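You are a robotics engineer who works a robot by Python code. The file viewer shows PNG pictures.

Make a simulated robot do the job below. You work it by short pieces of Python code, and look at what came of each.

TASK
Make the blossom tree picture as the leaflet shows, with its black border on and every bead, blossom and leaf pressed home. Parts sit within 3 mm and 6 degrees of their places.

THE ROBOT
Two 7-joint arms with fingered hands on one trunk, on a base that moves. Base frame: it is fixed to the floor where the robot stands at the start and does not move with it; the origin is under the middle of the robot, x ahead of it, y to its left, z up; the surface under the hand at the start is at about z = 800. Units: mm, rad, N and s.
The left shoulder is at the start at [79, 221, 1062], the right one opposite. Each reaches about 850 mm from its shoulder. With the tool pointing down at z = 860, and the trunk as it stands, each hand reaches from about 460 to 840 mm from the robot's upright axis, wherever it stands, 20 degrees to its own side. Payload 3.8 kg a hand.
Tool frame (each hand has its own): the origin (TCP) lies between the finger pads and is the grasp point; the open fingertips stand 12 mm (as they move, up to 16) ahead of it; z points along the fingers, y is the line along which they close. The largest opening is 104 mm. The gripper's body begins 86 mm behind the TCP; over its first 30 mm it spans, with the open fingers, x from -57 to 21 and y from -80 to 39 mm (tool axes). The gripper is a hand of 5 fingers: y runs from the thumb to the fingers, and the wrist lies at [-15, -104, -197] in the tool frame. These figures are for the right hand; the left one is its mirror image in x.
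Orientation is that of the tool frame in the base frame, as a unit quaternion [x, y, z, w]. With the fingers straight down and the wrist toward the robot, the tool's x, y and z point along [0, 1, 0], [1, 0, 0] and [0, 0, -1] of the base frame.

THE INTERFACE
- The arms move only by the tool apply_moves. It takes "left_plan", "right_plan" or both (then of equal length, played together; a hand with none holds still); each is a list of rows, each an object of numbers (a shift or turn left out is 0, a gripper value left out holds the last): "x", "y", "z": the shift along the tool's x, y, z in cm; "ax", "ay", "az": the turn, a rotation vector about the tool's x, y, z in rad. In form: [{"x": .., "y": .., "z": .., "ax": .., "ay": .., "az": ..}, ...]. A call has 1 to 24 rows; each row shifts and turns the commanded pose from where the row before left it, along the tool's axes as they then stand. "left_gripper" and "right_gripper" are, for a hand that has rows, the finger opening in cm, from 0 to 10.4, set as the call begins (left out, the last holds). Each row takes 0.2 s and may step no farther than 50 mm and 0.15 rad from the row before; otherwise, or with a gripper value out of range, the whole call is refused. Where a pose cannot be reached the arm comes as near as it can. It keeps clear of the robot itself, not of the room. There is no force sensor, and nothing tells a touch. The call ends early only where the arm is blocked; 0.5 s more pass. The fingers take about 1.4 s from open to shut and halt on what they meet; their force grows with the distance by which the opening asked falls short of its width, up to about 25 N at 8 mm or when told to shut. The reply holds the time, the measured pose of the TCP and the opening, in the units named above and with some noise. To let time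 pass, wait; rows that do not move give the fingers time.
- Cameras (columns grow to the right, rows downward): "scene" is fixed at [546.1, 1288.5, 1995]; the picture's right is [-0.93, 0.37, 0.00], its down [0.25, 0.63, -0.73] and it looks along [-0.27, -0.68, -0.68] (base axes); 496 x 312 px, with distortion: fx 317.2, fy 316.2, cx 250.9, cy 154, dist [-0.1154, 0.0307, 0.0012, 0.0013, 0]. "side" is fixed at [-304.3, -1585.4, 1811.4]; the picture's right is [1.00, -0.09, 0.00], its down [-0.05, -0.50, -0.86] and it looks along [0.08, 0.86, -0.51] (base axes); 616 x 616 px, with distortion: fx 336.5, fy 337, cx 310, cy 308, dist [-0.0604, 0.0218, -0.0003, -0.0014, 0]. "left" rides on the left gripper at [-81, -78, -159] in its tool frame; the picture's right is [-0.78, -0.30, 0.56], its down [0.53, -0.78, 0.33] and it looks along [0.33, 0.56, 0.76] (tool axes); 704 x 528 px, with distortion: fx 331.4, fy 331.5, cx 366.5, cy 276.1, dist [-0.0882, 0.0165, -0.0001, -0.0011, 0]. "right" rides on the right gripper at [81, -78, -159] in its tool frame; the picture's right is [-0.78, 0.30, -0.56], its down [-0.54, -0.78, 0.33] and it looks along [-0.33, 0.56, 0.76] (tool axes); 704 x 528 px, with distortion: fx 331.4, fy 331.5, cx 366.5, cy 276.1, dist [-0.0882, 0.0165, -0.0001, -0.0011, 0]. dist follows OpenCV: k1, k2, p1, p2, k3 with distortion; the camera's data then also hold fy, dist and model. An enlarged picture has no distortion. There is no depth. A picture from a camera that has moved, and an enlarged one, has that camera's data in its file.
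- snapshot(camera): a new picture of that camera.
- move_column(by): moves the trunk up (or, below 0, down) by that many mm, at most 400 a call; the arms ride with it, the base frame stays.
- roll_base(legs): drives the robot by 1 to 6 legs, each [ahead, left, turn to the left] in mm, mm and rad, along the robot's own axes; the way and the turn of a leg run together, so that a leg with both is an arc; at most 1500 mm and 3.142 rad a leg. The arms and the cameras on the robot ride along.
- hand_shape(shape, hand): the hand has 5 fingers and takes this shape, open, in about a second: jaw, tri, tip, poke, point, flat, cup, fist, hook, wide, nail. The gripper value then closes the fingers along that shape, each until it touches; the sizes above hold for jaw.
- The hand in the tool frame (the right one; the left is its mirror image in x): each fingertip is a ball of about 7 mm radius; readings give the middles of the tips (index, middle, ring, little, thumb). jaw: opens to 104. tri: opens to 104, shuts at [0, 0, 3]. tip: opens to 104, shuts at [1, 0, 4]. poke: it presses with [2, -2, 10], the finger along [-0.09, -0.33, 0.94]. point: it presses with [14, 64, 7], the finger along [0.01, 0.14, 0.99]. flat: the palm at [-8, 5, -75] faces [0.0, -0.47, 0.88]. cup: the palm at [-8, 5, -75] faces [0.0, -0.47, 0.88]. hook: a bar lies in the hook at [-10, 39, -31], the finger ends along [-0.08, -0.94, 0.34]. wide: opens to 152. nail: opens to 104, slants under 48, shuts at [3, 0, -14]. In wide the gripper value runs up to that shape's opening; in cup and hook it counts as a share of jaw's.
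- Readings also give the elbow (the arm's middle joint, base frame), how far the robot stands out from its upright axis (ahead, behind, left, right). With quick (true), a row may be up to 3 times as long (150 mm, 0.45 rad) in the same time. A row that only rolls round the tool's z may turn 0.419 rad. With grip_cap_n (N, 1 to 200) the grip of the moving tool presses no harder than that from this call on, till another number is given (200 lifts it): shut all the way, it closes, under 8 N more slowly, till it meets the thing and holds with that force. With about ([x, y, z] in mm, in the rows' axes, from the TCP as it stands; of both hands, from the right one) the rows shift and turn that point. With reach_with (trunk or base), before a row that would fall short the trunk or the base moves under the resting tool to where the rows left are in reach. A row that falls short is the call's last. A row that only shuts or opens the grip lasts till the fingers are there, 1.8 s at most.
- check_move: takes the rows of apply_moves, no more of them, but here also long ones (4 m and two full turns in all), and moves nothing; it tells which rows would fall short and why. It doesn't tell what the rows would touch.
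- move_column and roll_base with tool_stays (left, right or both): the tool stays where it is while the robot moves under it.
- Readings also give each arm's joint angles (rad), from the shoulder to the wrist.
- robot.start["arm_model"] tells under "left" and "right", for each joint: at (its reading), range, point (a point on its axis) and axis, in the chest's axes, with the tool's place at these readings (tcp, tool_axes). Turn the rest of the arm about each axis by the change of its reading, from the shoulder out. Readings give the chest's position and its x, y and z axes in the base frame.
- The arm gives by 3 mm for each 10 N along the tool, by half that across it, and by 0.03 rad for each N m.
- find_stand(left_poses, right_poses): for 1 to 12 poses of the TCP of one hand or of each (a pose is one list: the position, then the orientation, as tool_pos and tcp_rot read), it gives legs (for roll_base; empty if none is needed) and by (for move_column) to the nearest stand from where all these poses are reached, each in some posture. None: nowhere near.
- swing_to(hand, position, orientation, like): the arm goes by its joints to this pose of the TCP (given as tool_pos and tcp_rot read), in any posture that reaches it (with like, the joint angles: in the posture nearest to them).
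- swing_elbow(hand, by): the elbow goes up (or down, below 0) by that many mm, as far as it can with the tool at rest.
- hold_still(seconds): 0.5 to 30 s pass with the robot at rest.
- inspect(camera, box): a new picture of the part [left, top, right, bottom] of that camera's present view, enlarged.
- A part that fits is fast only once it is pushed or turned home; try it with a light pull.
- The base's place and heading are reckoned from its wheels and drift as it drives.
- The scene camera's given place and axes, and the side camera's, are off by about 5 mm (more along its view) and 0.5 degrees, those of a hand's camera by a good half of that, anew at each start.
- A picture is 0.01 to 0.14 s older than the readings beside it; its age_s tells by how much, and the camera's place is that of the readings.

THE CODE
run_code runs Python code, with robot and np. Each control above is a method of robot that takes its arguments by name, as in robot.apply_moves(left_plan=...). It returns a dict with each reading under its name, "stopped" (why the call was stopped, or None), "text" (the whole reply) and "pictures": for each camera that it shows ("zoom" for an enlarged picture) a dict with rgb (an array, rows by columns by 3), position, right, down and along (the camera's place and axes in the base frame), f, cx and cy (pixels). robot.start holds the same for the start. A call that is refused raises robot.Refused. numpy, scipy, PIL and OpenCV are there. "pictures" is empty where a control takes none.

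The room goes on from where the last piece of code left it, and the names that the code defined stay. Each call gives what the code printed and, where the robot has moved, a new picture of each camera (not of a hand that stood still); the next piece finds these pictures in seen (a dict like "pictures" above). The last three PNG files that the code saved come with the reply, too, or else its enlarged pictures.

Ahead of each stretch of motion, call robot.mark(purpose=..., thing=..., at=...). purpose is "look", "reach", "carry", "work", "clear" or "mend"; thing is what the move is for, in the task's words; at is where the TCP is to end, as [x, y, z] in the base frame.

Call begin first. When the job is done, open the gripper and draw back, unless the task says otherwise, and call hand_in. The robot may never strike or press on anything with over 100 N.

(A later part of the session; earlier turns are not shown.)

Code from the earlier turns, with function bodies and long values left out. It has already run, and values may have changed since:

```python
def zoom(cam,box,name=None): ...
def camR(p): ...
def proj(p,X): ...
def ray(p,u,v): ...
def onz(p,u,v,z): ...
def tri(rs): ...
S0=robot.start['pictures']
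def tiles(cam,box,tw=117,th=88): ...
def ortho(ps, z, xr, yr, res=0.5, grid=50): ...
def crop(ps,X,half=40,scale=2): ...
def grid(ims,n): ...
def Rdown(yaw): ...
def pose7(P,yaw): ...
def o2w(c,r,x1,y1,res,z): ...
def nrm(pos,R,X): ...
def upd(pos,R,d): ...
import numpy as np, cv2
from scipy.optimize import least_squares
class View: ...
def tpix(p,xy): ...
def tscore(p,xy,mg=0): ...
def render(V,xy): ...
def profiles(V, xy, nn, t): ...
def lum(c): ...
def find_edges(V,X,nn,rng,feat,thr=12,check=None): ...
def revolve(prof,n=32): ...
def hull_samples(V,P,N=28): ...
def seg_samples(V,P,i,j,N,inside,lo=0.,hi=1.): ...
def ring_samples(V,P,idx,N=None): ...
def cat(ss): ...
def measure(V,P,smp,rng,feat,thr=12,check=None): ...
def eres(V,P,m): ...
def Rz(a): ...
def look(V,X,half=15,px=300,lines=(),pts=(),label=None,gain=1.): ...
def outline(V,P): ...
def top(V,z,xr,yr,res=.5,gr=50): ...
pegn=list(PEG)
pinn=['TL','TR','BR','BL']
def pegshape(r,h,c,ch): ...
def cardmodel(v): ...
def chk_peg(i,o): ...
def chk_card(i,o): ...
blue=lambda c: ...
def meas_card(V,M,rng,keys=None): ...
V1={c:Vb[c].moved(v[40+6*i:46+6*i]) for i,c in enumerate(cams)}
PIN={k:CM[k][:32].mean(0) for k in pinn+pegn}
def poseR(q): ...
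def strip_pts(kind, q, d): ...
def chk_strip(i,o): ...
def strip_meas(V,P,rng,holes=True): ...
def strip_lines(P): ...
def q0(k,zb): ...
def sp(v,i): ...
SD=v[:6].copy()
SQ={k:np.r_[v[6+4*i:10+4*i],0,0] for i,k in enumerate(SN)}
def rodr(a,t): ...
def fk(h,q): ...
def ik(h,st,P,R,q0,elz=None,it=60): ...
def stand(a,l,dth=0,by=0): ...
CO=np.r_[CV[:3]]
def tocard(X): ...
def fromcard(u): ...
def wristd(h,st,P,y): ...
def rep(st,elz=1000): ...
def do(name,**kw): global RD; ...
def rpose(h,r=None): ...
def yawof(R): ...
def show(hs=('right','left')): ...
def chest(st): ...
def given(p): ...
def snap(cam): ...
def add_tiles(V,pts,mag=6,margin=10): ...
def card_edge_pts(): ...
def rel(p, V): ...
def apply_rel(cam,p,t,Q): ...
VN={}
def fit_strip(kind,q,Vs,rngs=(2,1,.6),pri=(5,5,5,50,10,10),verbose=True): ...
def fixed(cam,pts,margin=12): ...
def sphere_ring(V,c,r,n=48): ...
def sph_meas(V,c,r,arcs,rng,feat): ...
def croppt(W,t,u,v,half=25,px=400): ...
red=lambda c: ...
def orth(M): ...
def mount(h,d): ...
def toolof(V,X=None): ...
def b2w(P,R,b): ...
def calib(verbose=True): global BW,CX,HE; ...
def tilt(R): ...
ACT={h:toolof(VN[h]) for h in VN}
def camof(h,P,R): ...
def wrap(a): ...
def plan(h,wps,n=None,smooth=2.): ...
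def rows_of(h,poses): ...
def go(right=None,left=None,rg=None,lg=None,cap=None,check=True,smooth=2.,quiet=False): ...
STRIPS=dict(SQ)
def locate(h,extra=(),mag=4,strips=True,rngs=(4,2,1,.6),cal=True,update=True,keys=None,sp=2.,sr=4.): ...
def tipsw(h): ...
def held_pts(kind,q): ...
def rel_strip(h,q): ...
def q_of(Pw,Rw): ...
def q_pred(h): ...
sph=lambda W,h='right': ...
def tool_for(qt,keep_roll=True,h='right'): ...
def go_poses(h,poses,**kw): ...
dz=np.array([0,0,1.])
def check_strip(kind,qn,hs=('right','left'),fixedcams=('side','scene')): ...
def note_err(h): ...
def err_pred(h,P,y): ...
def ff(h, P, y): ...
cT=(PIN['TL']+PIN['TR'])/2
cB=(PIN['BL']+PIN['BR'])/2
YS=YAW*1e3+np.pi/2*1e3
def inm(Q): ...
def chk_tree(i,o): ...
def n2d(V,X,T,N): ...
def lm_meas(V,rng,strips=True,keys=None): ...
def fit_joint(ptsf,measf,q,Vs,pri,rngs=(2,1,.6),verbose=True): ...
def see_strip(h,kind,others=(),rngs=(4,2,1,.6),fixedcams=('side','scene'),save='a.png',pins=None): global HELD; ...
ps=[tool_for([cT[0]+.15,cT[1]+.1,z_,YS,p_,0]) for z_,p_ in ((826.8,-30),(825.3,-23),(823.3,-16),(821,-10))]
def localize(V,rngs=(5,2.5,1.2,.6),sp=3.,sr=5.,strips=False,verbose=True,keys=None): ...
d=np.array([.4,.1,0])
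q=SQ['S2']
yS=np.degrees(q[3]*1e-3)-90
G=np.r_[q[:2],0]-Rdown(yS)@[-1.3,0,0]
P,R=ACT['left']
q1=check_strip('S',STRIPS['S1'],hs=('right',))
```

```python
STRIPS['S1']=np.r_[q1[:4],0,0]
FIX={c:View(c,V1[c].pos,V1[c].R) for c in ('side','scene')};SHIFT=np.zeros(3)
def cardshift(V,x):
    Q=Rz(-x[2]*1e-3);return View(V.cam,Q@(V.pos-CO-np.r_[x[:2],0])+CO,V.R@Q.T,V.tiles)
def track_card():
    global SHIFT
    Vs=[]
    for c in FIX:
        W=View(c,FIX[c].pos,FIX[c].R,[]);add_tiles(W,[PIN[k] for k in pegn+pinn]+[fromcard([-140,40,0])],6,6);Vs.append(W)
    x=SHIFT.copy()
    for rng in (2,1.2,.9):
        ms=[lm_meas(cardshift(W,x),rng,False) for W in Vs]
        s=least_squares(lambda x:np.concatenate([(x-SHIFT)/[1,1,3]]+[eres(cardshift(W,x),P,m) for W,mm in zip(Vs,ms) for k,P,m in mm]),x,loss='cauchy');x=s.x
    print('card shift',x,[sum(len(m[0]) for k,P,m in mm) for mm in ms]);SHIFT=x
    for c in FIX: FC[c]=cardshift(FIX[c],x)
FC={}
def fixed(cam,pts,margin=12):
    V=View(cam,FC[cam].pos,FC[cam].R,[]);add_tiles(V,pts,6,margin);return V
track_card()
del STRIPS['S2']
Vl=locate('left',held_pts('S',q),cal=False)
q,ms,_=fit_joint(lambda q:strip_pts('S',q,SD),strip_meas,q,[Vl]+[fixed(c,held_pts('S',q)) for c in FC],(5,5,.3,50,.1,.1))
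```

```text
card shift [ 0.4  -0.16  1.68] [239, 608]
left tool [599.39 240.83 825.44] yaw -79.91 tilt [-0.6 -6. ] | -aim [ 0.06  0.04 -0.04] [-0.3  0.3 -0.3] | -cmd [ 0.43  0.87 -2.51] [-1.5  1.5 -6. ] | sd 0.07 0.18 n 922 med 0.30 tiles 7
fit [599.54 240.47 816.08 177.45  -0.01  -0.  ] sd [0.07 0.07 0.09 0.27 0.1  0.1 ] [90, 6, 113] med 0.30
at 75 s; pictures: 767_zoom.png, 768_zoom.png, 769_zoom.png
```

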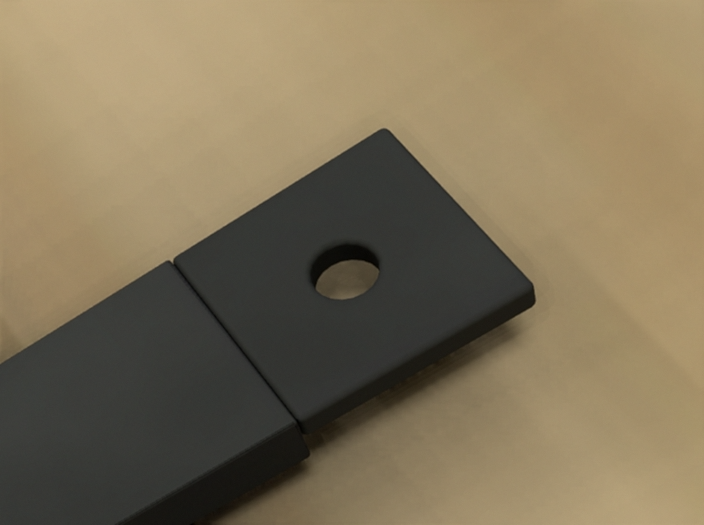

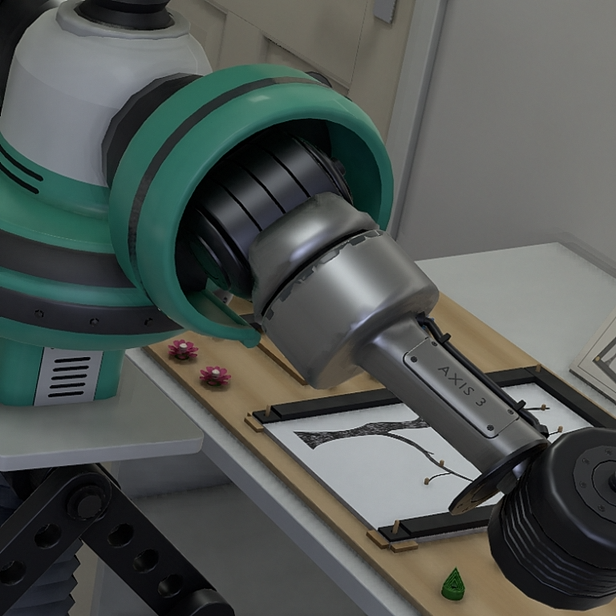

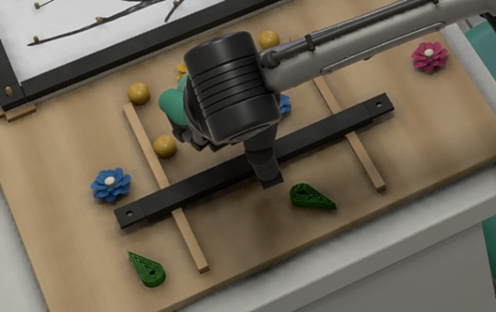

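```python
SQ['S2']=q.copy();yS=np.degrees(q[3]*1e-3)-90
G=np.r_[q[:2],0]-Rdown(yS)@[-1.3,0,0];G[2]=809.7
go(left=[(G+[0,0,9],yS,4),(G,yS,4)])
go(left=[],lg=0,cap=5)
HELD=rel_strip('left',SQ['S2'])
q,Vs=see_strip('left','S');print(np.array(tipsw('left')))
```

```text
left 6 rows t 76.7 read-aim [ 1.7 -0.8  1.1] w 27.2 elbow [267.5, 301.0, 1069.7] tips [[-2.3, 20.9, -14.0], [8.8, -3.8, -47.6], [-1.8, -20.6, -15.0]]
left 1 rows t 78.0 read-aim [ 1.1 -0.9  1.9] w 15.1 elbow [267.4, 300.7, 1065.5] tips [[-4.1, 14.8, -13.5], [8.9, -3.7, -52.4], [-2.6, -15.6, -14.9]]
left tool [601.6  241.49 810.69] yaw -79.38 tilt [3.4 3.4] | -aim [0.78 0.78 0.99] [ 3.4 -3.4  7.9] | -cmd [ 1.18  1.62 -1.52] [ 1.9 -1.9  1.9] | sd 0.07 0.17 n 901 med 0.26 tiles 7
pred [600.3  241.23 817.06 185.36  -3.99   2.73]
fit [598.55 242.88 818.03 189.55 -10.09   5.96] sd [0.08 0.11 0.13 0.67 1.25 4.39] [86, 1, 113] med 0.65
held [-2.66 -1.93 -7.51] [ 3.83  6.31 -4.03]
hole bottom - pin TL [-80.62 174.05   9.18]
hole bottom - pin BL [ 16.28 189.05   7.  ]
[[600.2  226.16 823.99]
 [609.44 246.63 862.98]
 [596.07 256.31 825.46]]
at 78 s; pictures: scene, left, side, a.png
```

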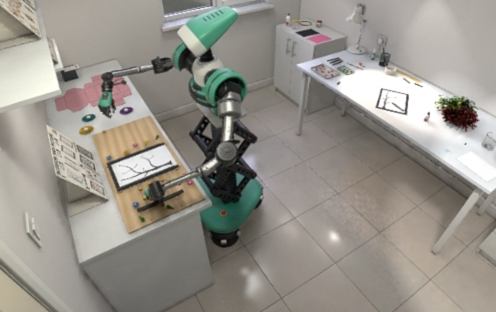

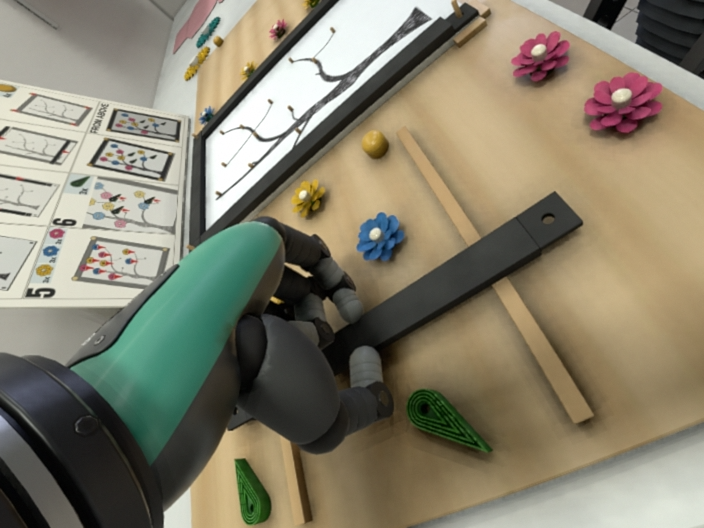

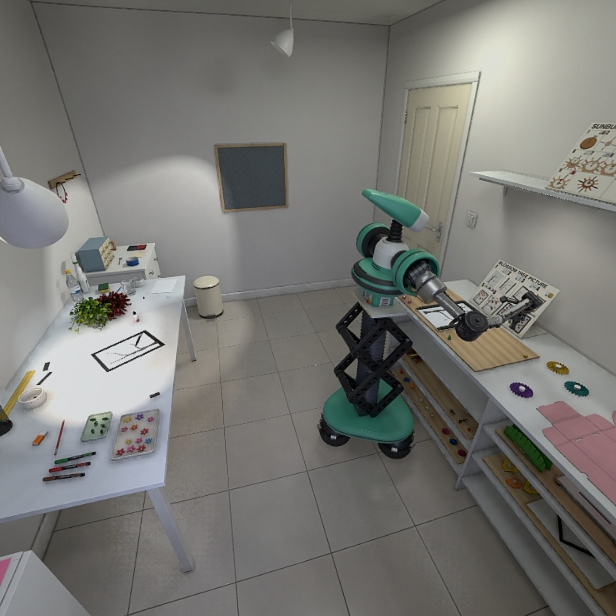

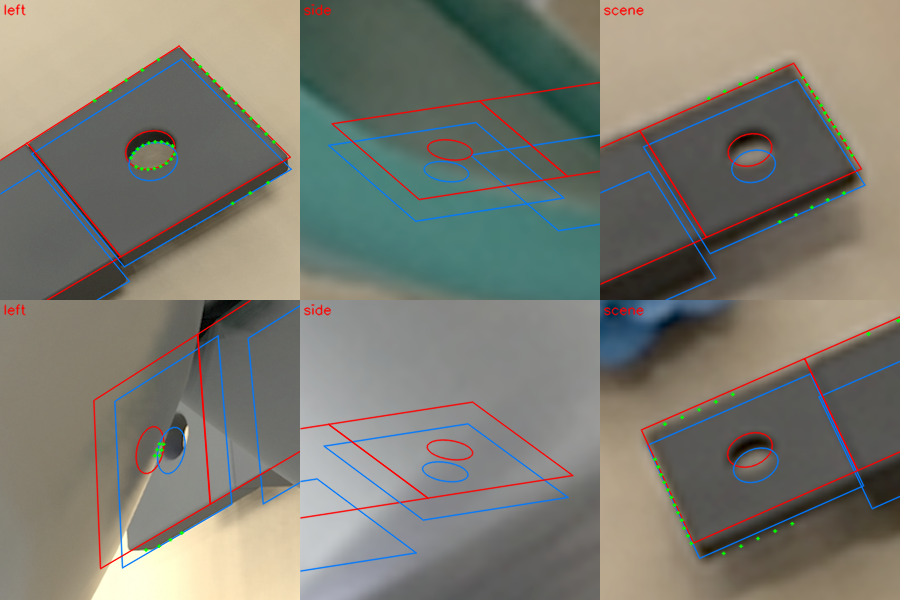

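```python
polyL=np.array([(0,345),(75,355),(178,256),(203,232),(262,210),(322,230),(366,293),(368,328),(336,332),(334,350),(343,384),(346,342),(382,342),(402,400),(400,433),(347,446),(320,459),(294,451),(241,414),(214,466),(172,516),(170,528),(0,528)])
polyR=np.array([(704,325),(610,330),(535,250),(508,228),(455,208),(410,220),(364,288),(364,316),(386,318),(386,345),(381,372),(378,333),(343,333),(328,395),(332,416),(380,425),(404,434),(428,420),(472,384),(525,468),(530,528),(704,528)])
MASK={}
for h,pl in (('left',polyL),('right',polyR)):
    m=np.zeros((528,704),np.uint8);cv2.fillPoly(m,[pl.astype(np.int32)],1);MASK[h]=m
def in_mask(V,xy):
    if V.cam not in MASK or len(xy)==0: return np.zeros(len(xy),bool)
    uv=np.nan_to_num(tpix(S0[V.cam],np.clip(xy,-1.5,1.5))).round().astype(int)
    return MASK[V.cam][np.clip(uv[:,1],0,527),np.clip(uv[:,0],0,703)]>0
_sm0=strip_meas
def strip_meas(V,P,rng,holes=True):
    m=_sm0(V,P,rng,holes);k=~in_mask(V,m[4]);return tuple(a[k] for a in m)
HELD=rel_strip('left',SQ['S2'])
q,Vs=see_strip('left','S',fixedcams=('scene',),rngs=(2,1,.6))
a=VN['left'].tiles[0]['rgb'].copy();b=seen['right']['rgb'].copy() if 'right' in seen else snap('right')['rgb'].copy()
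cv2.polylines(a,[polyL.astype(np.int32)],True,(255,0,0));cv2.polylines(b,[polyR.astype(np.int32)],True,(255,0,0));grid([a,b],2).save('b.png')
```

```text
left tool [601.59 241.54 810.71] yaw -79.38 tilt [3.4 3.4] | -aim [0.04 0.04 0.17] [ 0.6 -0.1 -0.1] | -cmd [ 1.17  1.67 -1.5 ] [ 1.8 -1.8  1.9] | sd 0.07 0.17 n 900 med 0.26 tiles 7
pred [599.59 240.51 816.25 177.31  -0.17   0.56]
fit [598.54 241.68 816.01 184.62   0.18 -22.02] sd [0.08 0.15 0.22 0.77 1.44 4.25] [78, 115] med 0.28
held [-3.01 -0.69 -5.32] [-24.67  -3.97   0.54]
hole bottom - pin TL [-80.51 172.46   6.05]
hole bottom - pin BL [ 16.19 188.5    6.08]
at 78 s; pictures: a.png, b.png
```

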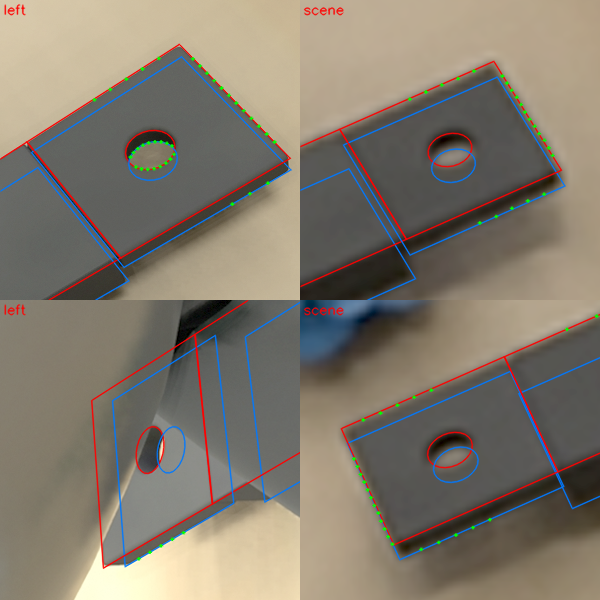

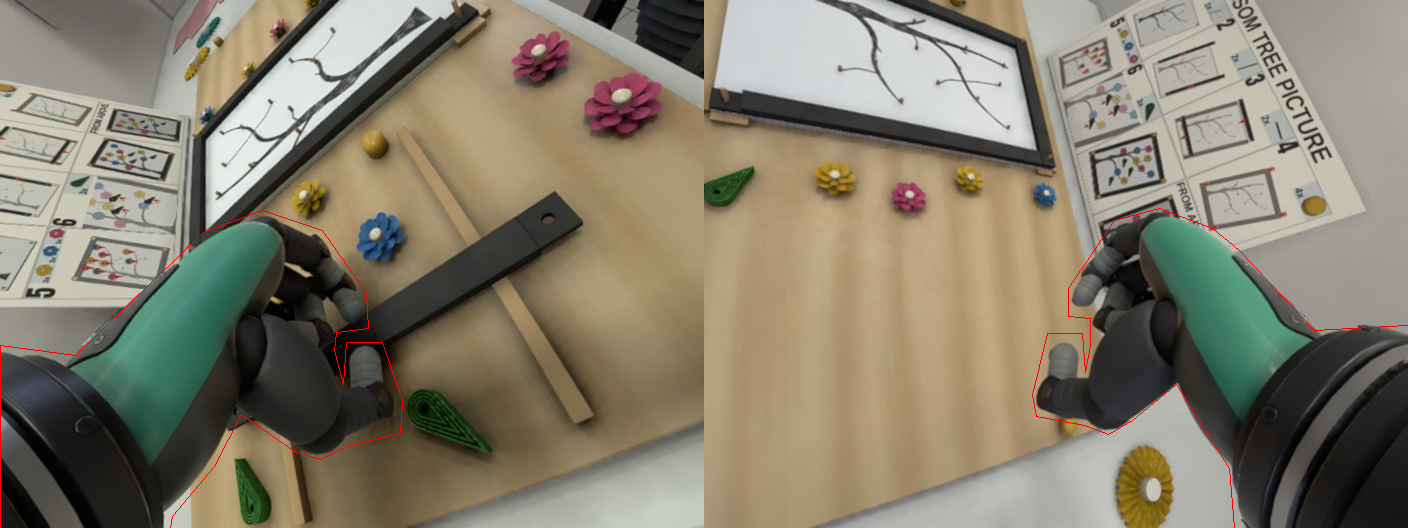

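```python
Pt,Rt=tool_for([cB[0],cB[1],834.5,YS,0,0]);print(Pt,yawof(Rt),tilt(Rt))
robot.mark(purpose='carry',thing='second short border strip',at=[float(a) for a in Pt.round(0)])
P,R=ACT['left']
go(left=[(P+[0,0,12],yawof(R),7),(np.r_[P[:2],850],yawof(R),16),(np.r_[Pt[:2],850],yawof(Rt),28),(Pt,Rt,9)],smooth=3)
q,Vs=see_strip('left','S',others=['right'],rngs=(8,4,2,1,.6),pins=['BL','BR']);note_err('left')
```

```text
[495.47 -69.8  829.19] 10.249423363252243 [-0.7  3.9]
left 21 rows t 82.6 read-aim [-1.7 -3.3  1.3] w 14.6 elbow [183.8, 171.8, 954.6] tips [[-2.5, 13.8, -14.0], [8.6, -3.1, -57.5], [-3.0, -16.2, -14.4]]
left tool [492.32 -71.5  829.42] yaw 10.03 tilt [-0.2  0.6] | -aim [-3.16 -1.7   0.23] [-3.3 -0.5 -3.9] | -cmd [-1.43 -0.22 -2.01] [-1.6 -2.2 -2.1] | sd 0.06 0.22 n 741 med 0.21 tiles 9
right tool [ 749.84 -381.54  950.57] yaw 64.75 tilt [-5.7 -1.9] | -aim [-0.02 -0.01 -0.02] [-0.1 -0.  -0.1] | -cmd [-0.13 -0.51 -0.41] [-3.5  3.9 -2.4] | sd 0.14 0.25 n 825 med 0.23 tiles 7
pred [ 492.16  -74.58  834.74 1745.18    3.37  -24.52]
fit [ 492.46  -73.6   832.77 1713.11  -68.15 -178.05] sd [0.04 0.04 0.07 0.31 0.58 4.87] [48, 37, 61, 31] med 0.22
held [-2.1  -0.23 -3.33] [-179.4    64.45   32.39]
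hole bottom - pin BL [-0.37 -0.89 30.06]
hole bottom - pin BR [-6.85 -1.32 15.43]
at 83 s; pictures: scene, left, side, a.png
```

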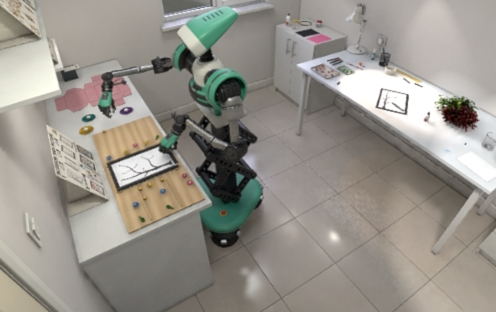

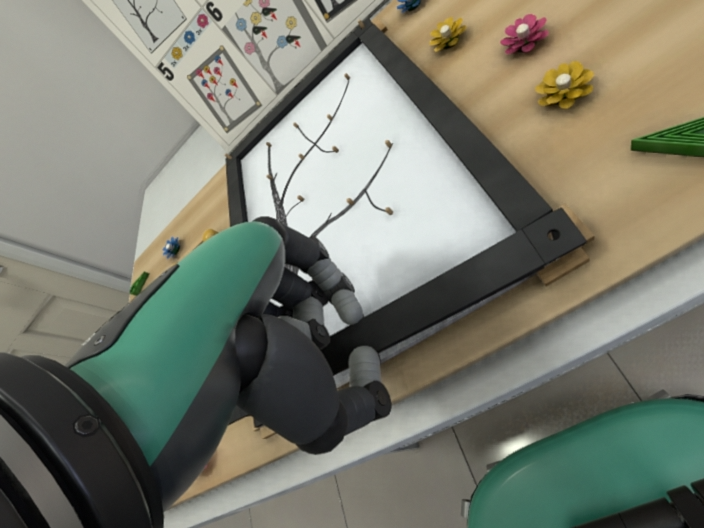

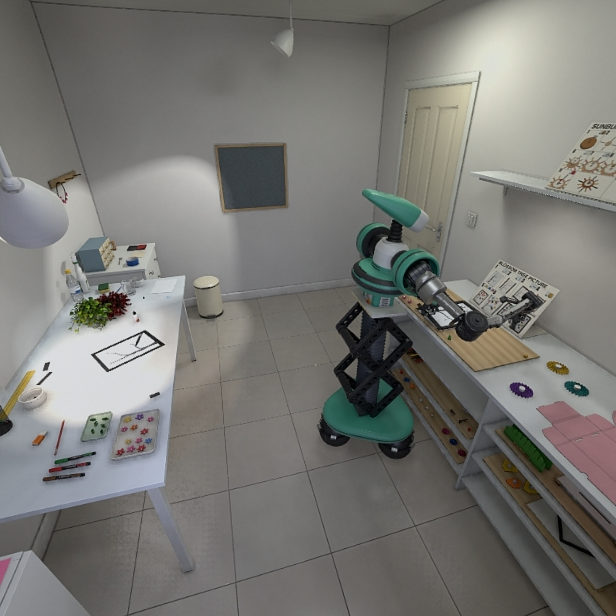

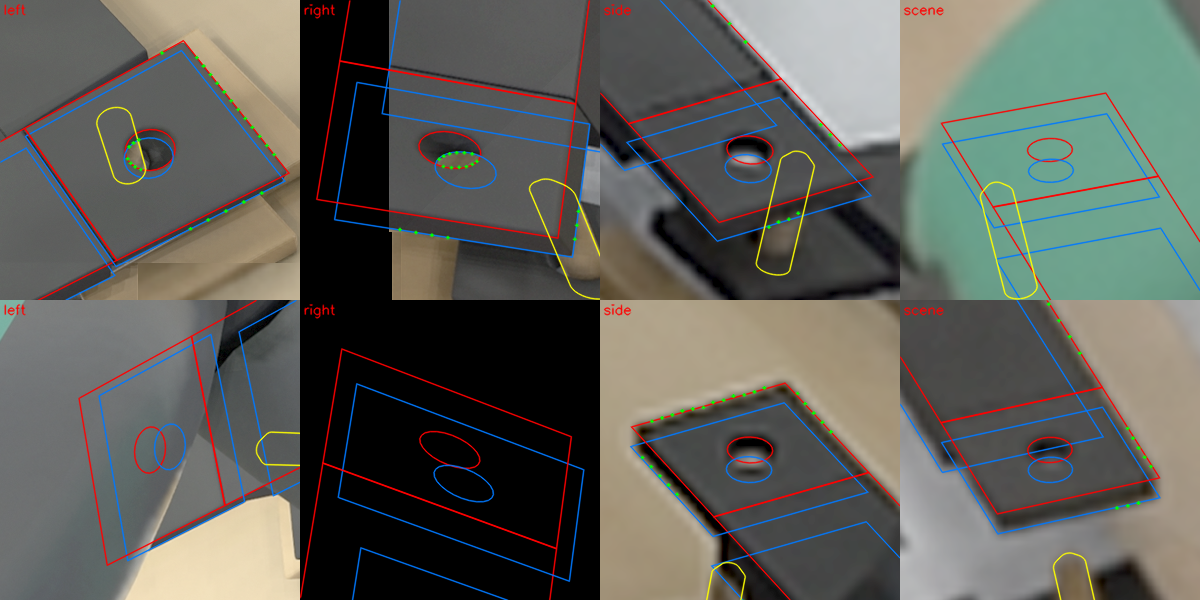

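```python
qa=q.copy();qb=np.r_[cB[0]-.6,cB[1]-.1,831,YS-4,-38,-15]
ps=[tool_for(qa+(qb-qa)*f+np.r_[0,0,b,0,b*8,0],keep_roll=False) for f,b in ((.12,1),(.38,1.6),(.68,1.6),(.9,1),(1,0))]
print(ps[-1][0],tilt(ps[-1][1]))
print(robot.check_move(left_plan=rows_of('left',ps))['text'])
go_poses('left',ps)
q,Vs=see_strip('left','S',others=['right'],rngs=(6,3,2,1,.6),pins=['BL','BR'])
```

```text
[493.99 -71.09 827.63] [-154.9  -57.3]
every row is in reach
left fingertips at the last pose, as now bent (base frame): [[509.0, -70.0, 842.0], [497.0, -59.0, 887.0], [492.0, -44.0, 894.0], [489.0, -32.0, 899.0], [480.0, -75.0, 848.0]]
left 5 rows t 84.0 read-aim [ 1.2 -0.4  0.9] w 14.6 tips [[-2.4, 15.4, -12.6], [8.6, -3.1, -57.5], [-1.1, -15.6, -16.2]]
left tool [494.28 -70.75 828.17] yaw 11.85 tilt [-156.9  -50.5] | -aim [0.29 0.34 0.54] [ 6.5  1.9 -1.9] | -cmd [-1.14  0.13 -1.44] [ 5.1 -0.1 -4.2] | sd 0.05 0.20 n 752 med 0.25 tiles 10
right tool [ 749.84 -381.52  950.47] yaw 64.76 tilt [-5.6 -1.6] | -aim [ 0.    0.02 -0.1 ] [ 0.3 -0.1  0.2] | -cmd [-0.12 -0.49 -0.5 ] [-3.3  3.8 -2.2] | sd 0.14 0.25 n 800 med 0.22 tiles 7
pred [ 495.02  -72.69  831.53 1743.42  -44.76  -14.25]
fit [ 495.73  -72.74  831.48 1723.18  -43.94   79.25] sd [0.04 0.04 0.07 0.32 0.59 3.44] [45, 50, 57, 33] med 0.22
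held [-2.29  0.49 -3.4 ] [-86.11  67.62  51.3 ]
hole bottom - pin BL [ 3.76  0.34 26.26]
hole bottom - pin BR [-2.19 -0.3  16.78]
at 84 s; pictures: scene, left, side, a.png
```

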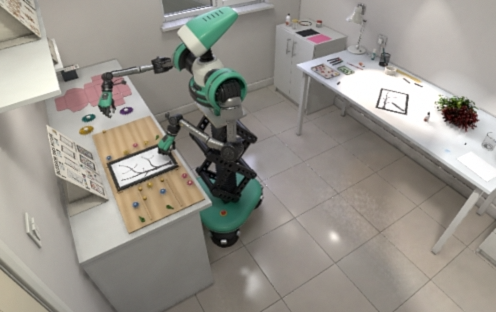

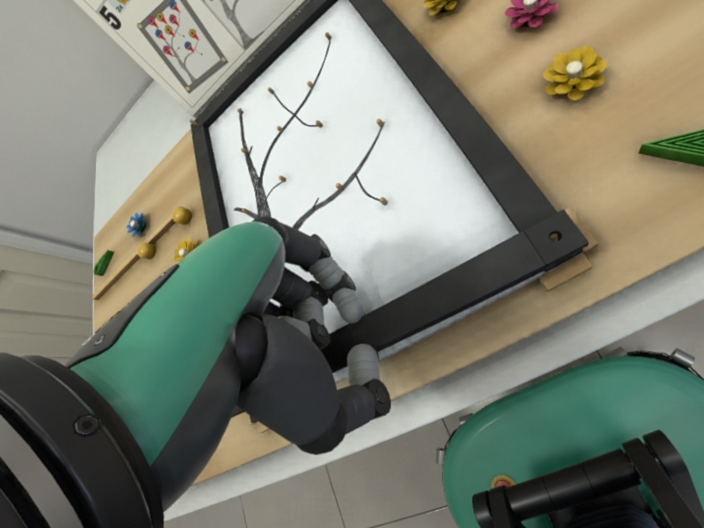

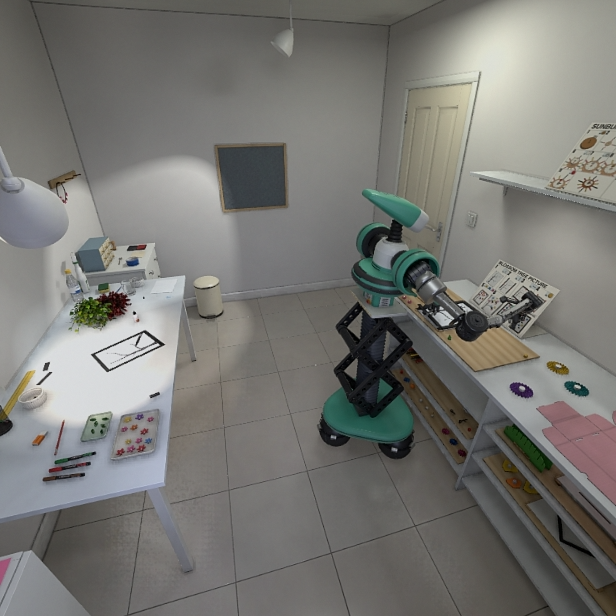

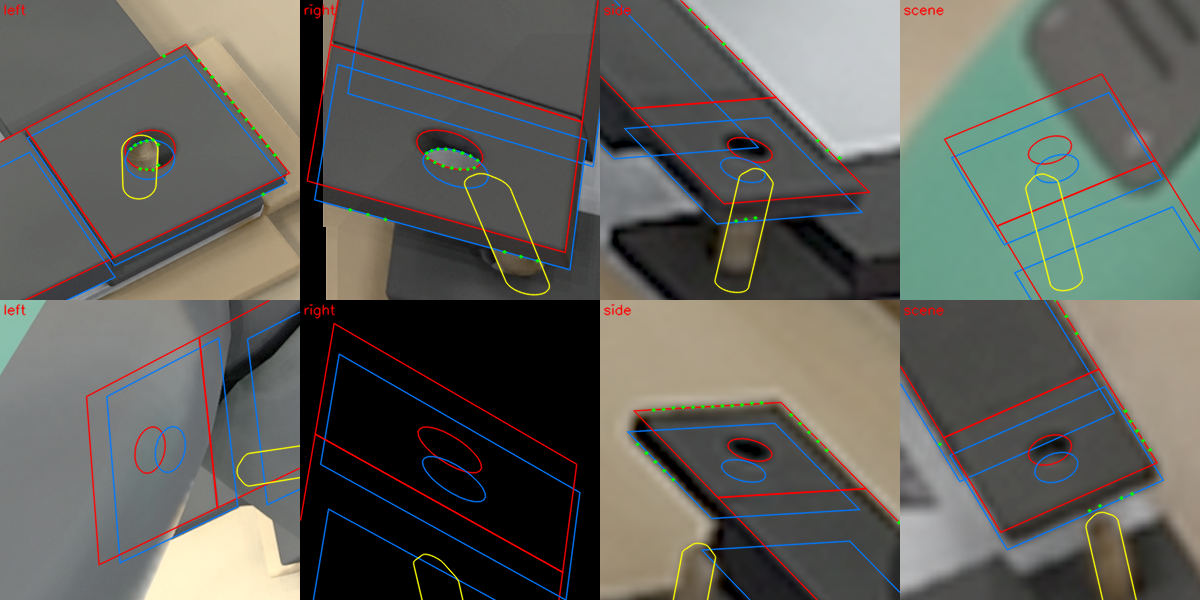

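```python
qa=q.copy();qb=np.r_[cB[0]-.1,cB[1]+.1,830.8,YS+1,-40,40]
ps=[tool_for(qa+(qb-qa)*f+np.r_[0,0,b,0,0,0],keep_roll=False) for f,b in ((.35,.4),(.75,.4),(1,0))]
go_poses('left',ps)
q,Vs=see_strip('left','S',others=['right'],rngs=(6,3,2,1,.6),pins=['BL','BR'])
```

```text
left 3 rows t 85.0 read-aim [ 0.2 -0.1  0.3] w 14.6 tips [[-2.4, 15.4, -12.6], [8.6, -3.1, -57.5], [-1.1, -15.6, -16.2]]
left tool [493.22 -71.16 826.8 ] yaw 13.33 tilt [-115.4  -58.2] | -aim [-0.61 -0.29 -0.63] [-6.5 -1.1  1.2] | -cmd [-1.77 -0.18 -2.07] [-1.4 -1.2 -2.9] | sd 0.06 0.21 n 707 med 0.22 tiles 9
right tool [ 749.8  -381.47  950.47] yaw 64.76 tilt [-5.7 -1.6] | -aim [-0.04  0.05  0.  ] [ 0.   0.  -0.1] | -cmd [-0.16 -0.44 -0.5 ] [-3.2  3.9 -2.3] | sd 0.14 0.25 n 835 med 0.22 tiles 7
pred [ 494.62  -73.07  830.18 1750.51  -33.38   40.13]
fit [ 494.3   -72.84  830.18 1733.21  -33.59   34.62] sd [0.04 0.04 0.07 0.33 0.59 3.77] [49, 52, 57, 32] med 0.31
held [-1.98  0.28 -3.33] [-91.74  69.    69.26]
hole bottom - pin BL [ 0.92  0.12 23.86]
hole bottom - pin BR [-2.62 -0.23 16.61]
at 85 s; pictures: scene, side, a.png
```

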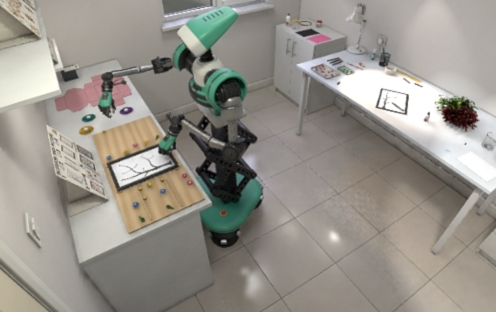

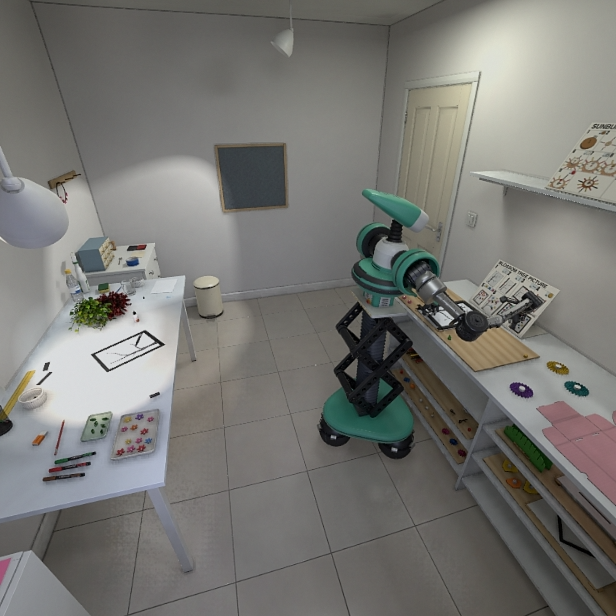

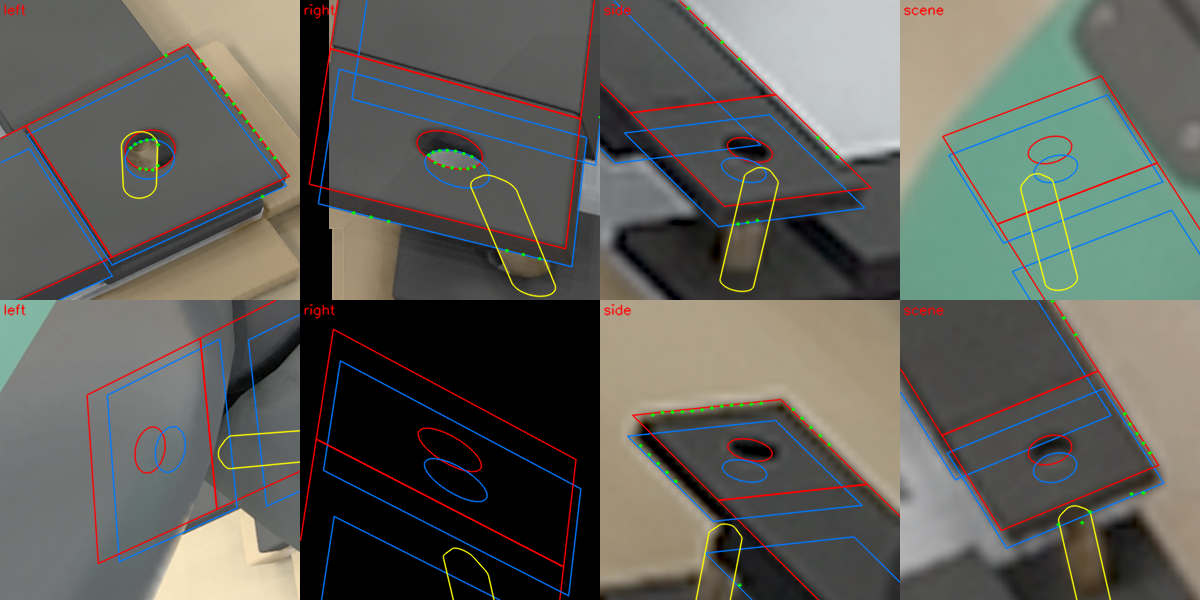

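```python
qa=q.copy();q1_=qa+np.r_[0,0,1.5,0,14,0];qb=np.r_[cB[0]-.1,cB[1]+.05,830.3,YS,-8,25]
ps=[tool_for(a,keep_roll=False) for a in (q1_,(q1_+qb)/2+np.r_[0,0,.5,0,0,0],qb)]
go_poses('left',ps)
q,Vs=see_strip('left','S',others=['right'],rngs=(4,2,1,.6),pins=['BL','BR'])
```

```text
left 3 rows t 85.9 read-aim [ 2.  -1.1  0.1] w 14.6 tips [[-2.4, 15.4, -12.6], [8.6, -3.1, -57.5], [-1.1, -15.6, -16.2]]
left tool [494.96 -70.97 826.2 ] yaw 13.96 tilt [-99.9 -78.1] | -aim [ 0.82  0.31 -0.72] [ 4.9 -1.  -2.4] | -cmd [-0.99  0.11 -2.74] [ 3.6 -2.1 -5.3] | sd 0.05 0.20 n 755 med 0.23 tiles 9
right tool [ 749.83 -381.48  950.46] yaw 64.76 tilt [-5.7 -1.7] | -aim [ 0.03 -0.02 -0.01] [-0.1  0.   0. ] | -cmd [-0.13 -0.46 -0.51] [-3.3  3.9 -2.2] | sd 0.14 0.25 n 832 med 0.24 tiles 7
pred [ 496.05  -72.56  829.57 1746.65  -12.66   23.13]
fit [ 496.06  -72.52  829.52 1746.49  -15.42   19.42] sd [0.04 0.04 0.07 0.35 0.61 4.04] [42, 51, 57, 33] med 0.23
held [-1.94  0.31 -3.27] [-95.59  71.6   69.55]
hole bottom - pin BL [ 1.13  0.3  21.23]
hole bottom - pin BR [ 0.52  0.35 17.9 ]
at 86 s; pictures: scene, side, a.png
```

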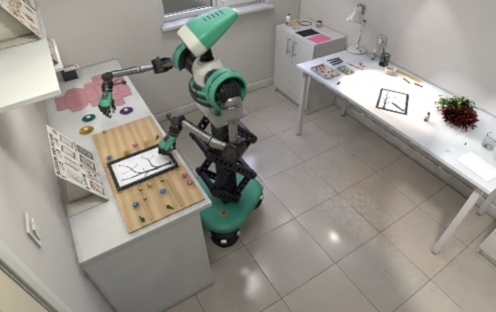

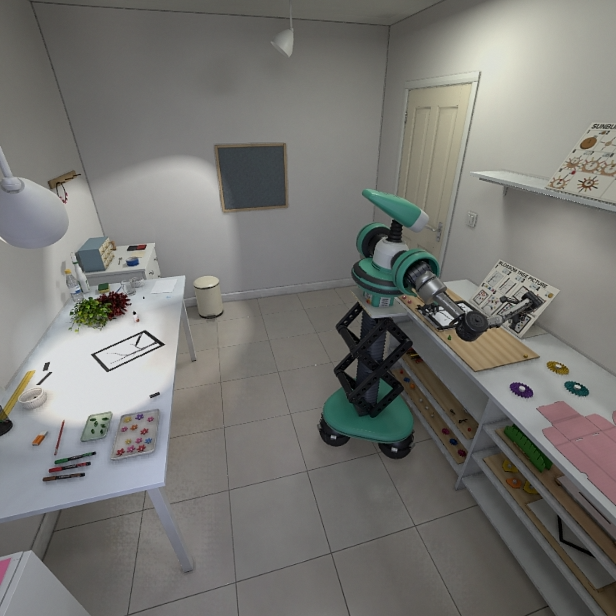

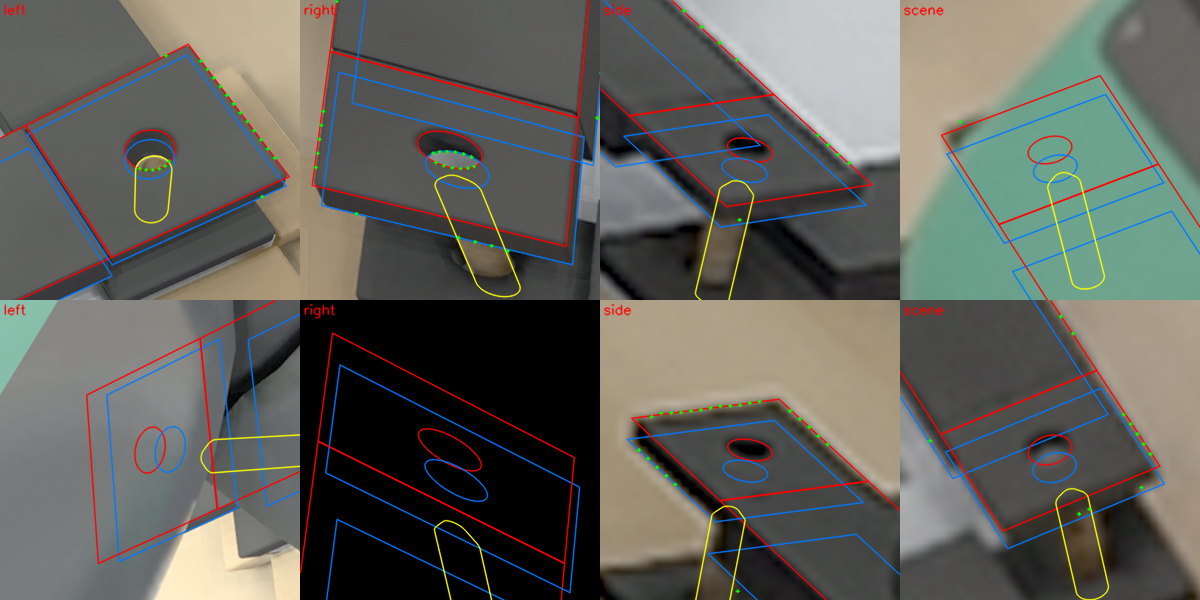

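```python
ps=[tool_for([cB[0]+.2,cB[1]+.05,z_,YS,p_,15],keep_roll=False) for z_,p_ in ((828.6,-13),(827,-10),(825,-7),(822.5,-4))]
go_poses('left',ps)
q,Vs=see_strip('left','S',others=['right'],rngs=(4,2,1,.6),pins=['BL','BR'])
```

```text
left 4 rows t 87.0 read-aim [0.7 0.4 4. ] w 15.5 tips [[-3.0, 13.6, -14.4], [8.6, -3.1, -57.5], [-3.2, -15.7, -15.0]]
left tool [494.53 -70.9  822.22] yaw 14.38 tilt [-91. -91.] | -aim [0.09 0.44 3.05] [-1.8 -1.9  6.2] | -cmd [-0.89  0.57  0.32] [ 1.9 -4.   0.9] | sd 0.05 0.20 n 786 med 0.24 tiles 9
right tool [ 749.3  -381.56  951.01] yaw 64.75 tilt [-5.5 -2. ] | -aim [-0.53 -0.08  0.55] [-0.3 -0.2 -0.1] | -cmd [-0.67 -0.53  0.04] [-3.7  3.7 -2.4] | sd 0.14 0.24 n 829 med 0.24 tiles 7
pred [ 495.62  -72.4   825.56 1755.23   -1.88   13.42]
fit [ 495.71  -72.71  826.61 1832.3     4.73  -61.38] sd [0.03 0.04 0.06 0.37 0.55 4.76] [37, 49, 57, 55] med 0.27
held [-2.33  0.23 -4.31] [-172.7    60.39   -4.58]
hole bottom - pin BL [-8.63 -1.88 16.15]
hole bottom - pin BR [ 8.85  2.16 17.17]
at 87 s; pictures: scene, left, side, a.png
```

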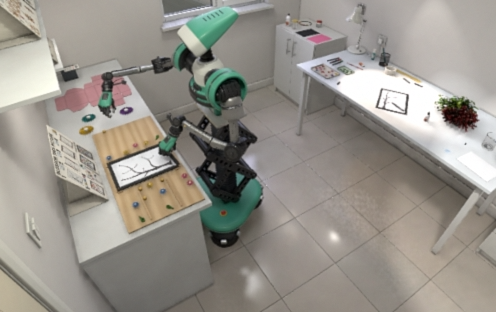

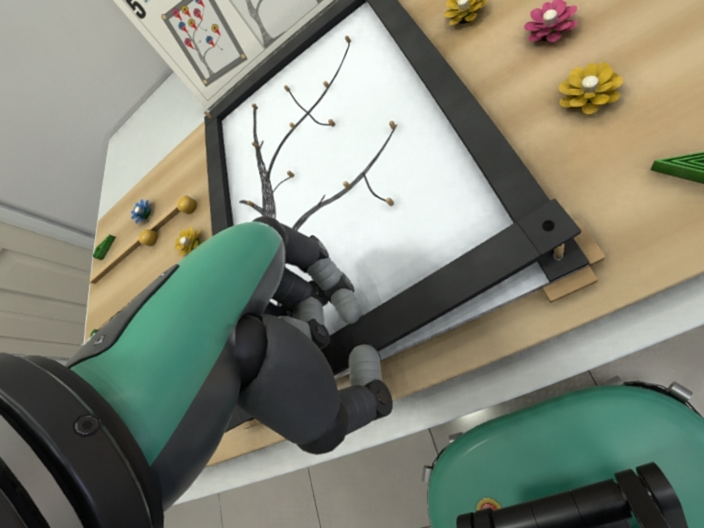

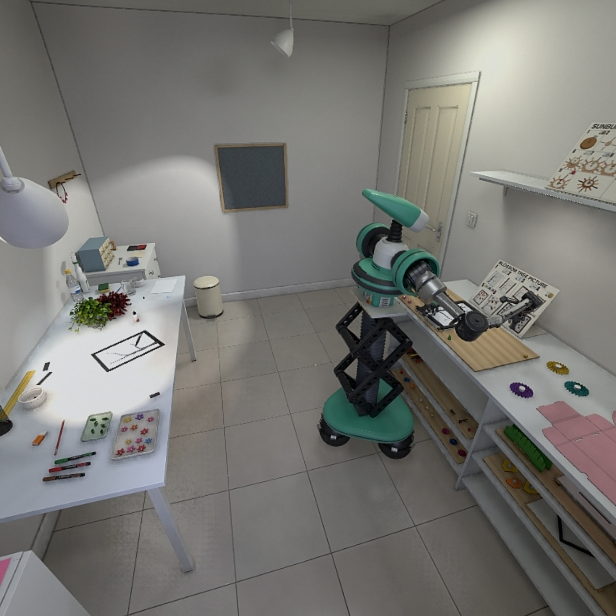

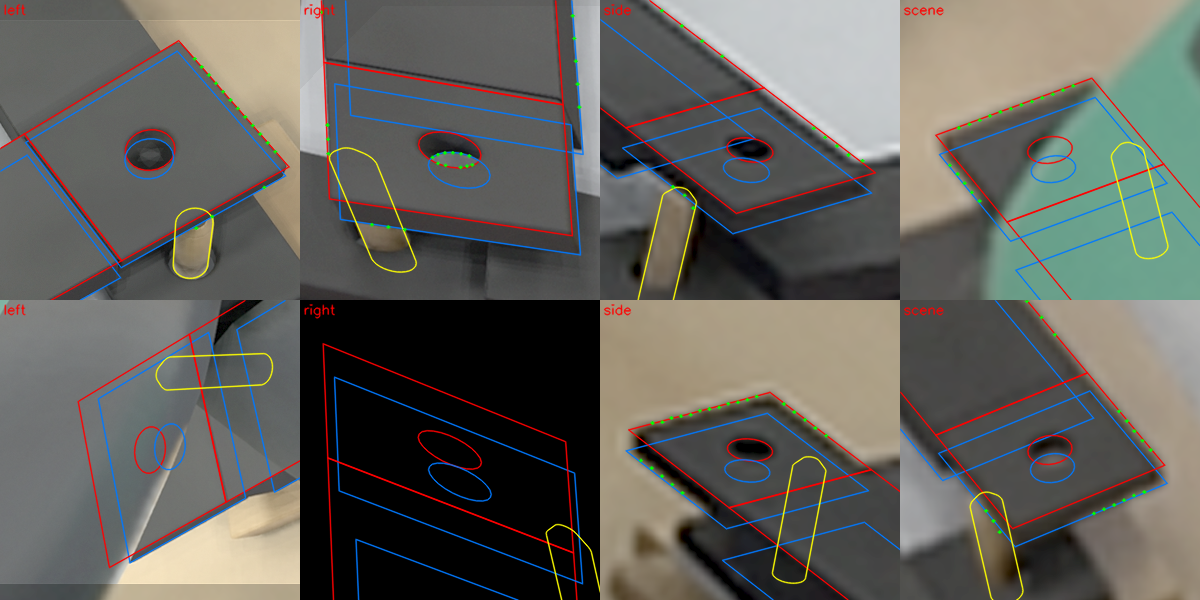

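```python
robot.mark(purpose='mend',thing='second short border strip',at=[495,-71,825])
qa=q.copy();q1_=qa+np.r_[0,0,2.5,0,0,0];qb=np.r_[cB[0],cB[1],829.2,YS,2,-40]
ps=[tool_for(a,keep_roll=False) for a in (q1_-np.r_[0,0,2,0,0,0],q1_+np.r_[0,0,.5,0,0,0],q1_*.6+qb*.4+np.r_[0,0,.8,0,0,0],q1_*.2+qb*.8+np.r_[0,0,.6,0,0,0],qb)]
ACT['left']=(ACT['left'][0]-2.7*dz,ACT['left'][1])
go_poses('left',ps)
q,Vs=see_strip('left','S',others=['right'],rngs=(8,4,2,1,.6),pins=['BL','BR'])
```

```text
left 5 rows t 88.4 read-aim [ 0.  -1.   0.9] w 14.8 tips [[-3.0, 13.6, -14.4], [8.6, -3.1, -57.5], [-3.2, -15.7, -15.0]]
left tool [493.97 -71.03 825.41] yaw 9.58 tilt [-120.1  -85.7] | -aim [-0.21 -0.01  0.59] [-1.7  0.6 -0.7] | -cmd [-1.15  0.54 -1.8 ] [ 0.4 -3.5  0.2] | sd 0.05 0.20 n 765 med 0.24 tiles 9
right tool [ 749.66 -381.52  950.6 ] yaw 64.75 tilt [-5.5 -1.7] | -aim [ 0.36  0.05 -0.41] [ 0.3  0.  -0.1] | -cmd [-0.31 -0.49 -0.37] [-3.3  3.7 -2.4] | sd 0.14 0.25 n 813 med 0.22 tiles 7
pred [ 495.12  -72.9   829.79 1748.36    3.51  -39.1 ]
fit [ 494.96  -72.88  829.37 1744.97  -34.59  -39.51] sd [0.04 0.04 0.07 0.35 0.59 4.3 ] [46, 46, 55, 32] med 0.28
held [-2.24  0.16 -3.85] [-173.01   98.55   -3.69]
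hole bottom - pin BL [-0.13 -0.22 23.15]
hole bottom - pin BR [-0.91 -0.09 15.69]
at 88 s; pictures: scene, left, side, a.png
```

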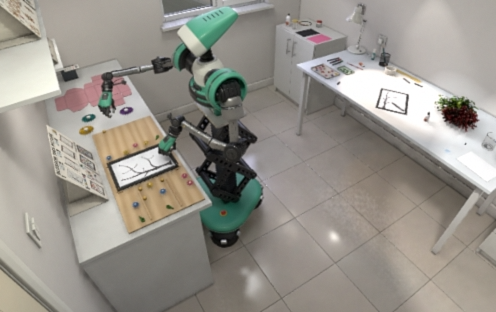

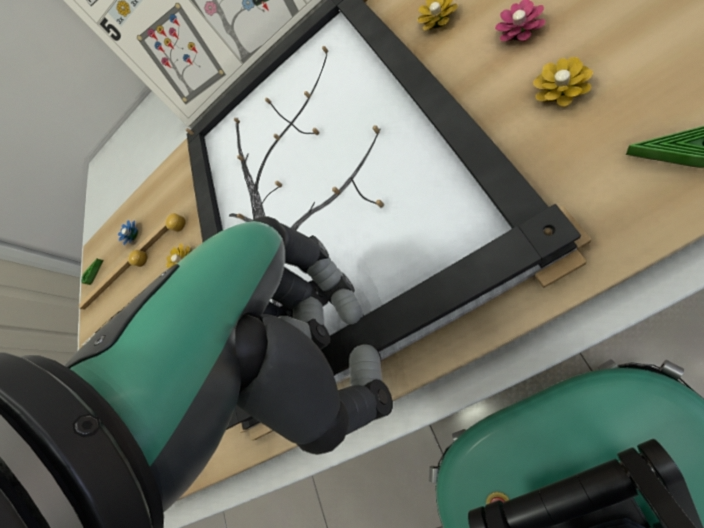

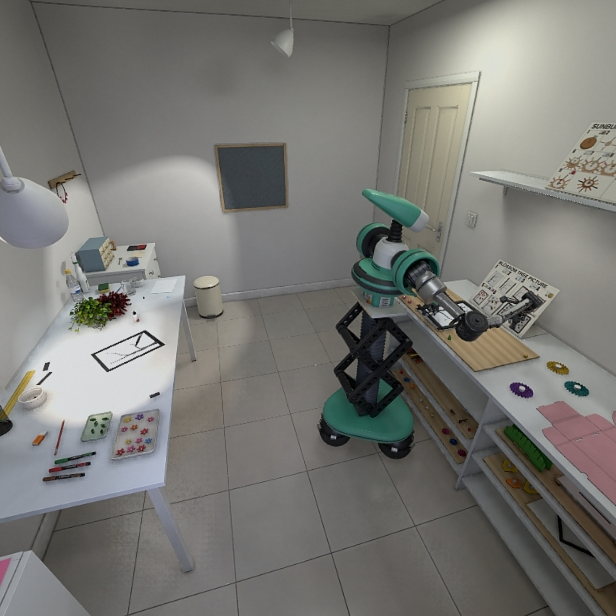

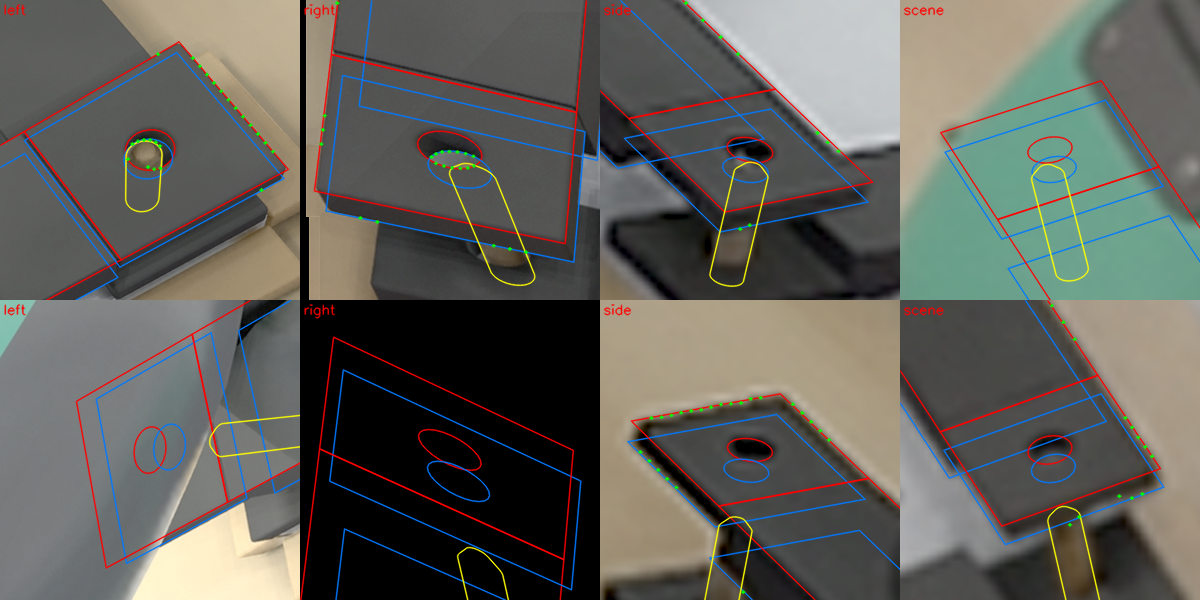

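```python
P,R=ACT['left'];d=np.array([.25,.1,0])
go_poses('left',[(P+d-.7*dz,R),(P+d-1.8*dz,R),(P+d-3.2*dz,R)])
q,Vs=see_strip('left','S',others=['right'],rngs=(6,3,2,1,.6),pins=['BL','BR'])
```

```text
left 3 rows t 89.1 read-aim [ 0.7 -2.5  1.5] w 14.8 tips [[-3.0, 13.6, -14.4], [8.6, -3.1, -57.5], [-3.5, -14.6, -15.1]]
left tool [494.11 -71.46 822.03] yaw 9.62 tilt [-120.7  -86. ] | -aim [-0.08 -0.53 -0.2 ] [-0.3  0.6  0.7] | -cmd [-1.25  0.01 -1.98] [ 0.1 -2.8  0.8] | sd 0.05 0.20 n 735 med 0.23 tiles 9
right tool [ 749.75 -381.52  950.52] yaw 64.75 tilt [-5.7 -1.7] | -aim [ 0.1  -0.01 -0.08] [0.  0.2 0.1] | -cmd [-0.21 -0.49 -0.45] [-3.3  3.9 -2.4] | sd 0.14 0.26 n 816 med 0.23 tiles 7
pred [ 495.13  -73.3   825.97 1746.29  -34.4   -38.84]
fit [ 495.12  -73.35  826.08 1745.57   -4.72  -31.99] sd [0.04 0.04 0.07 0.29 0.61 4.13] [46, 41, 49, 27] med 0.26
held [-2.29  0.14 -3.96] [-166.18   68.82   -1.88]
hole bottom - pin BL [ 0.03 -0.49 16.65]
hole bottom - pin BR [-0.73 -0.49 15.63]
at 89 s; pictures: scene, left, side, a.png
```

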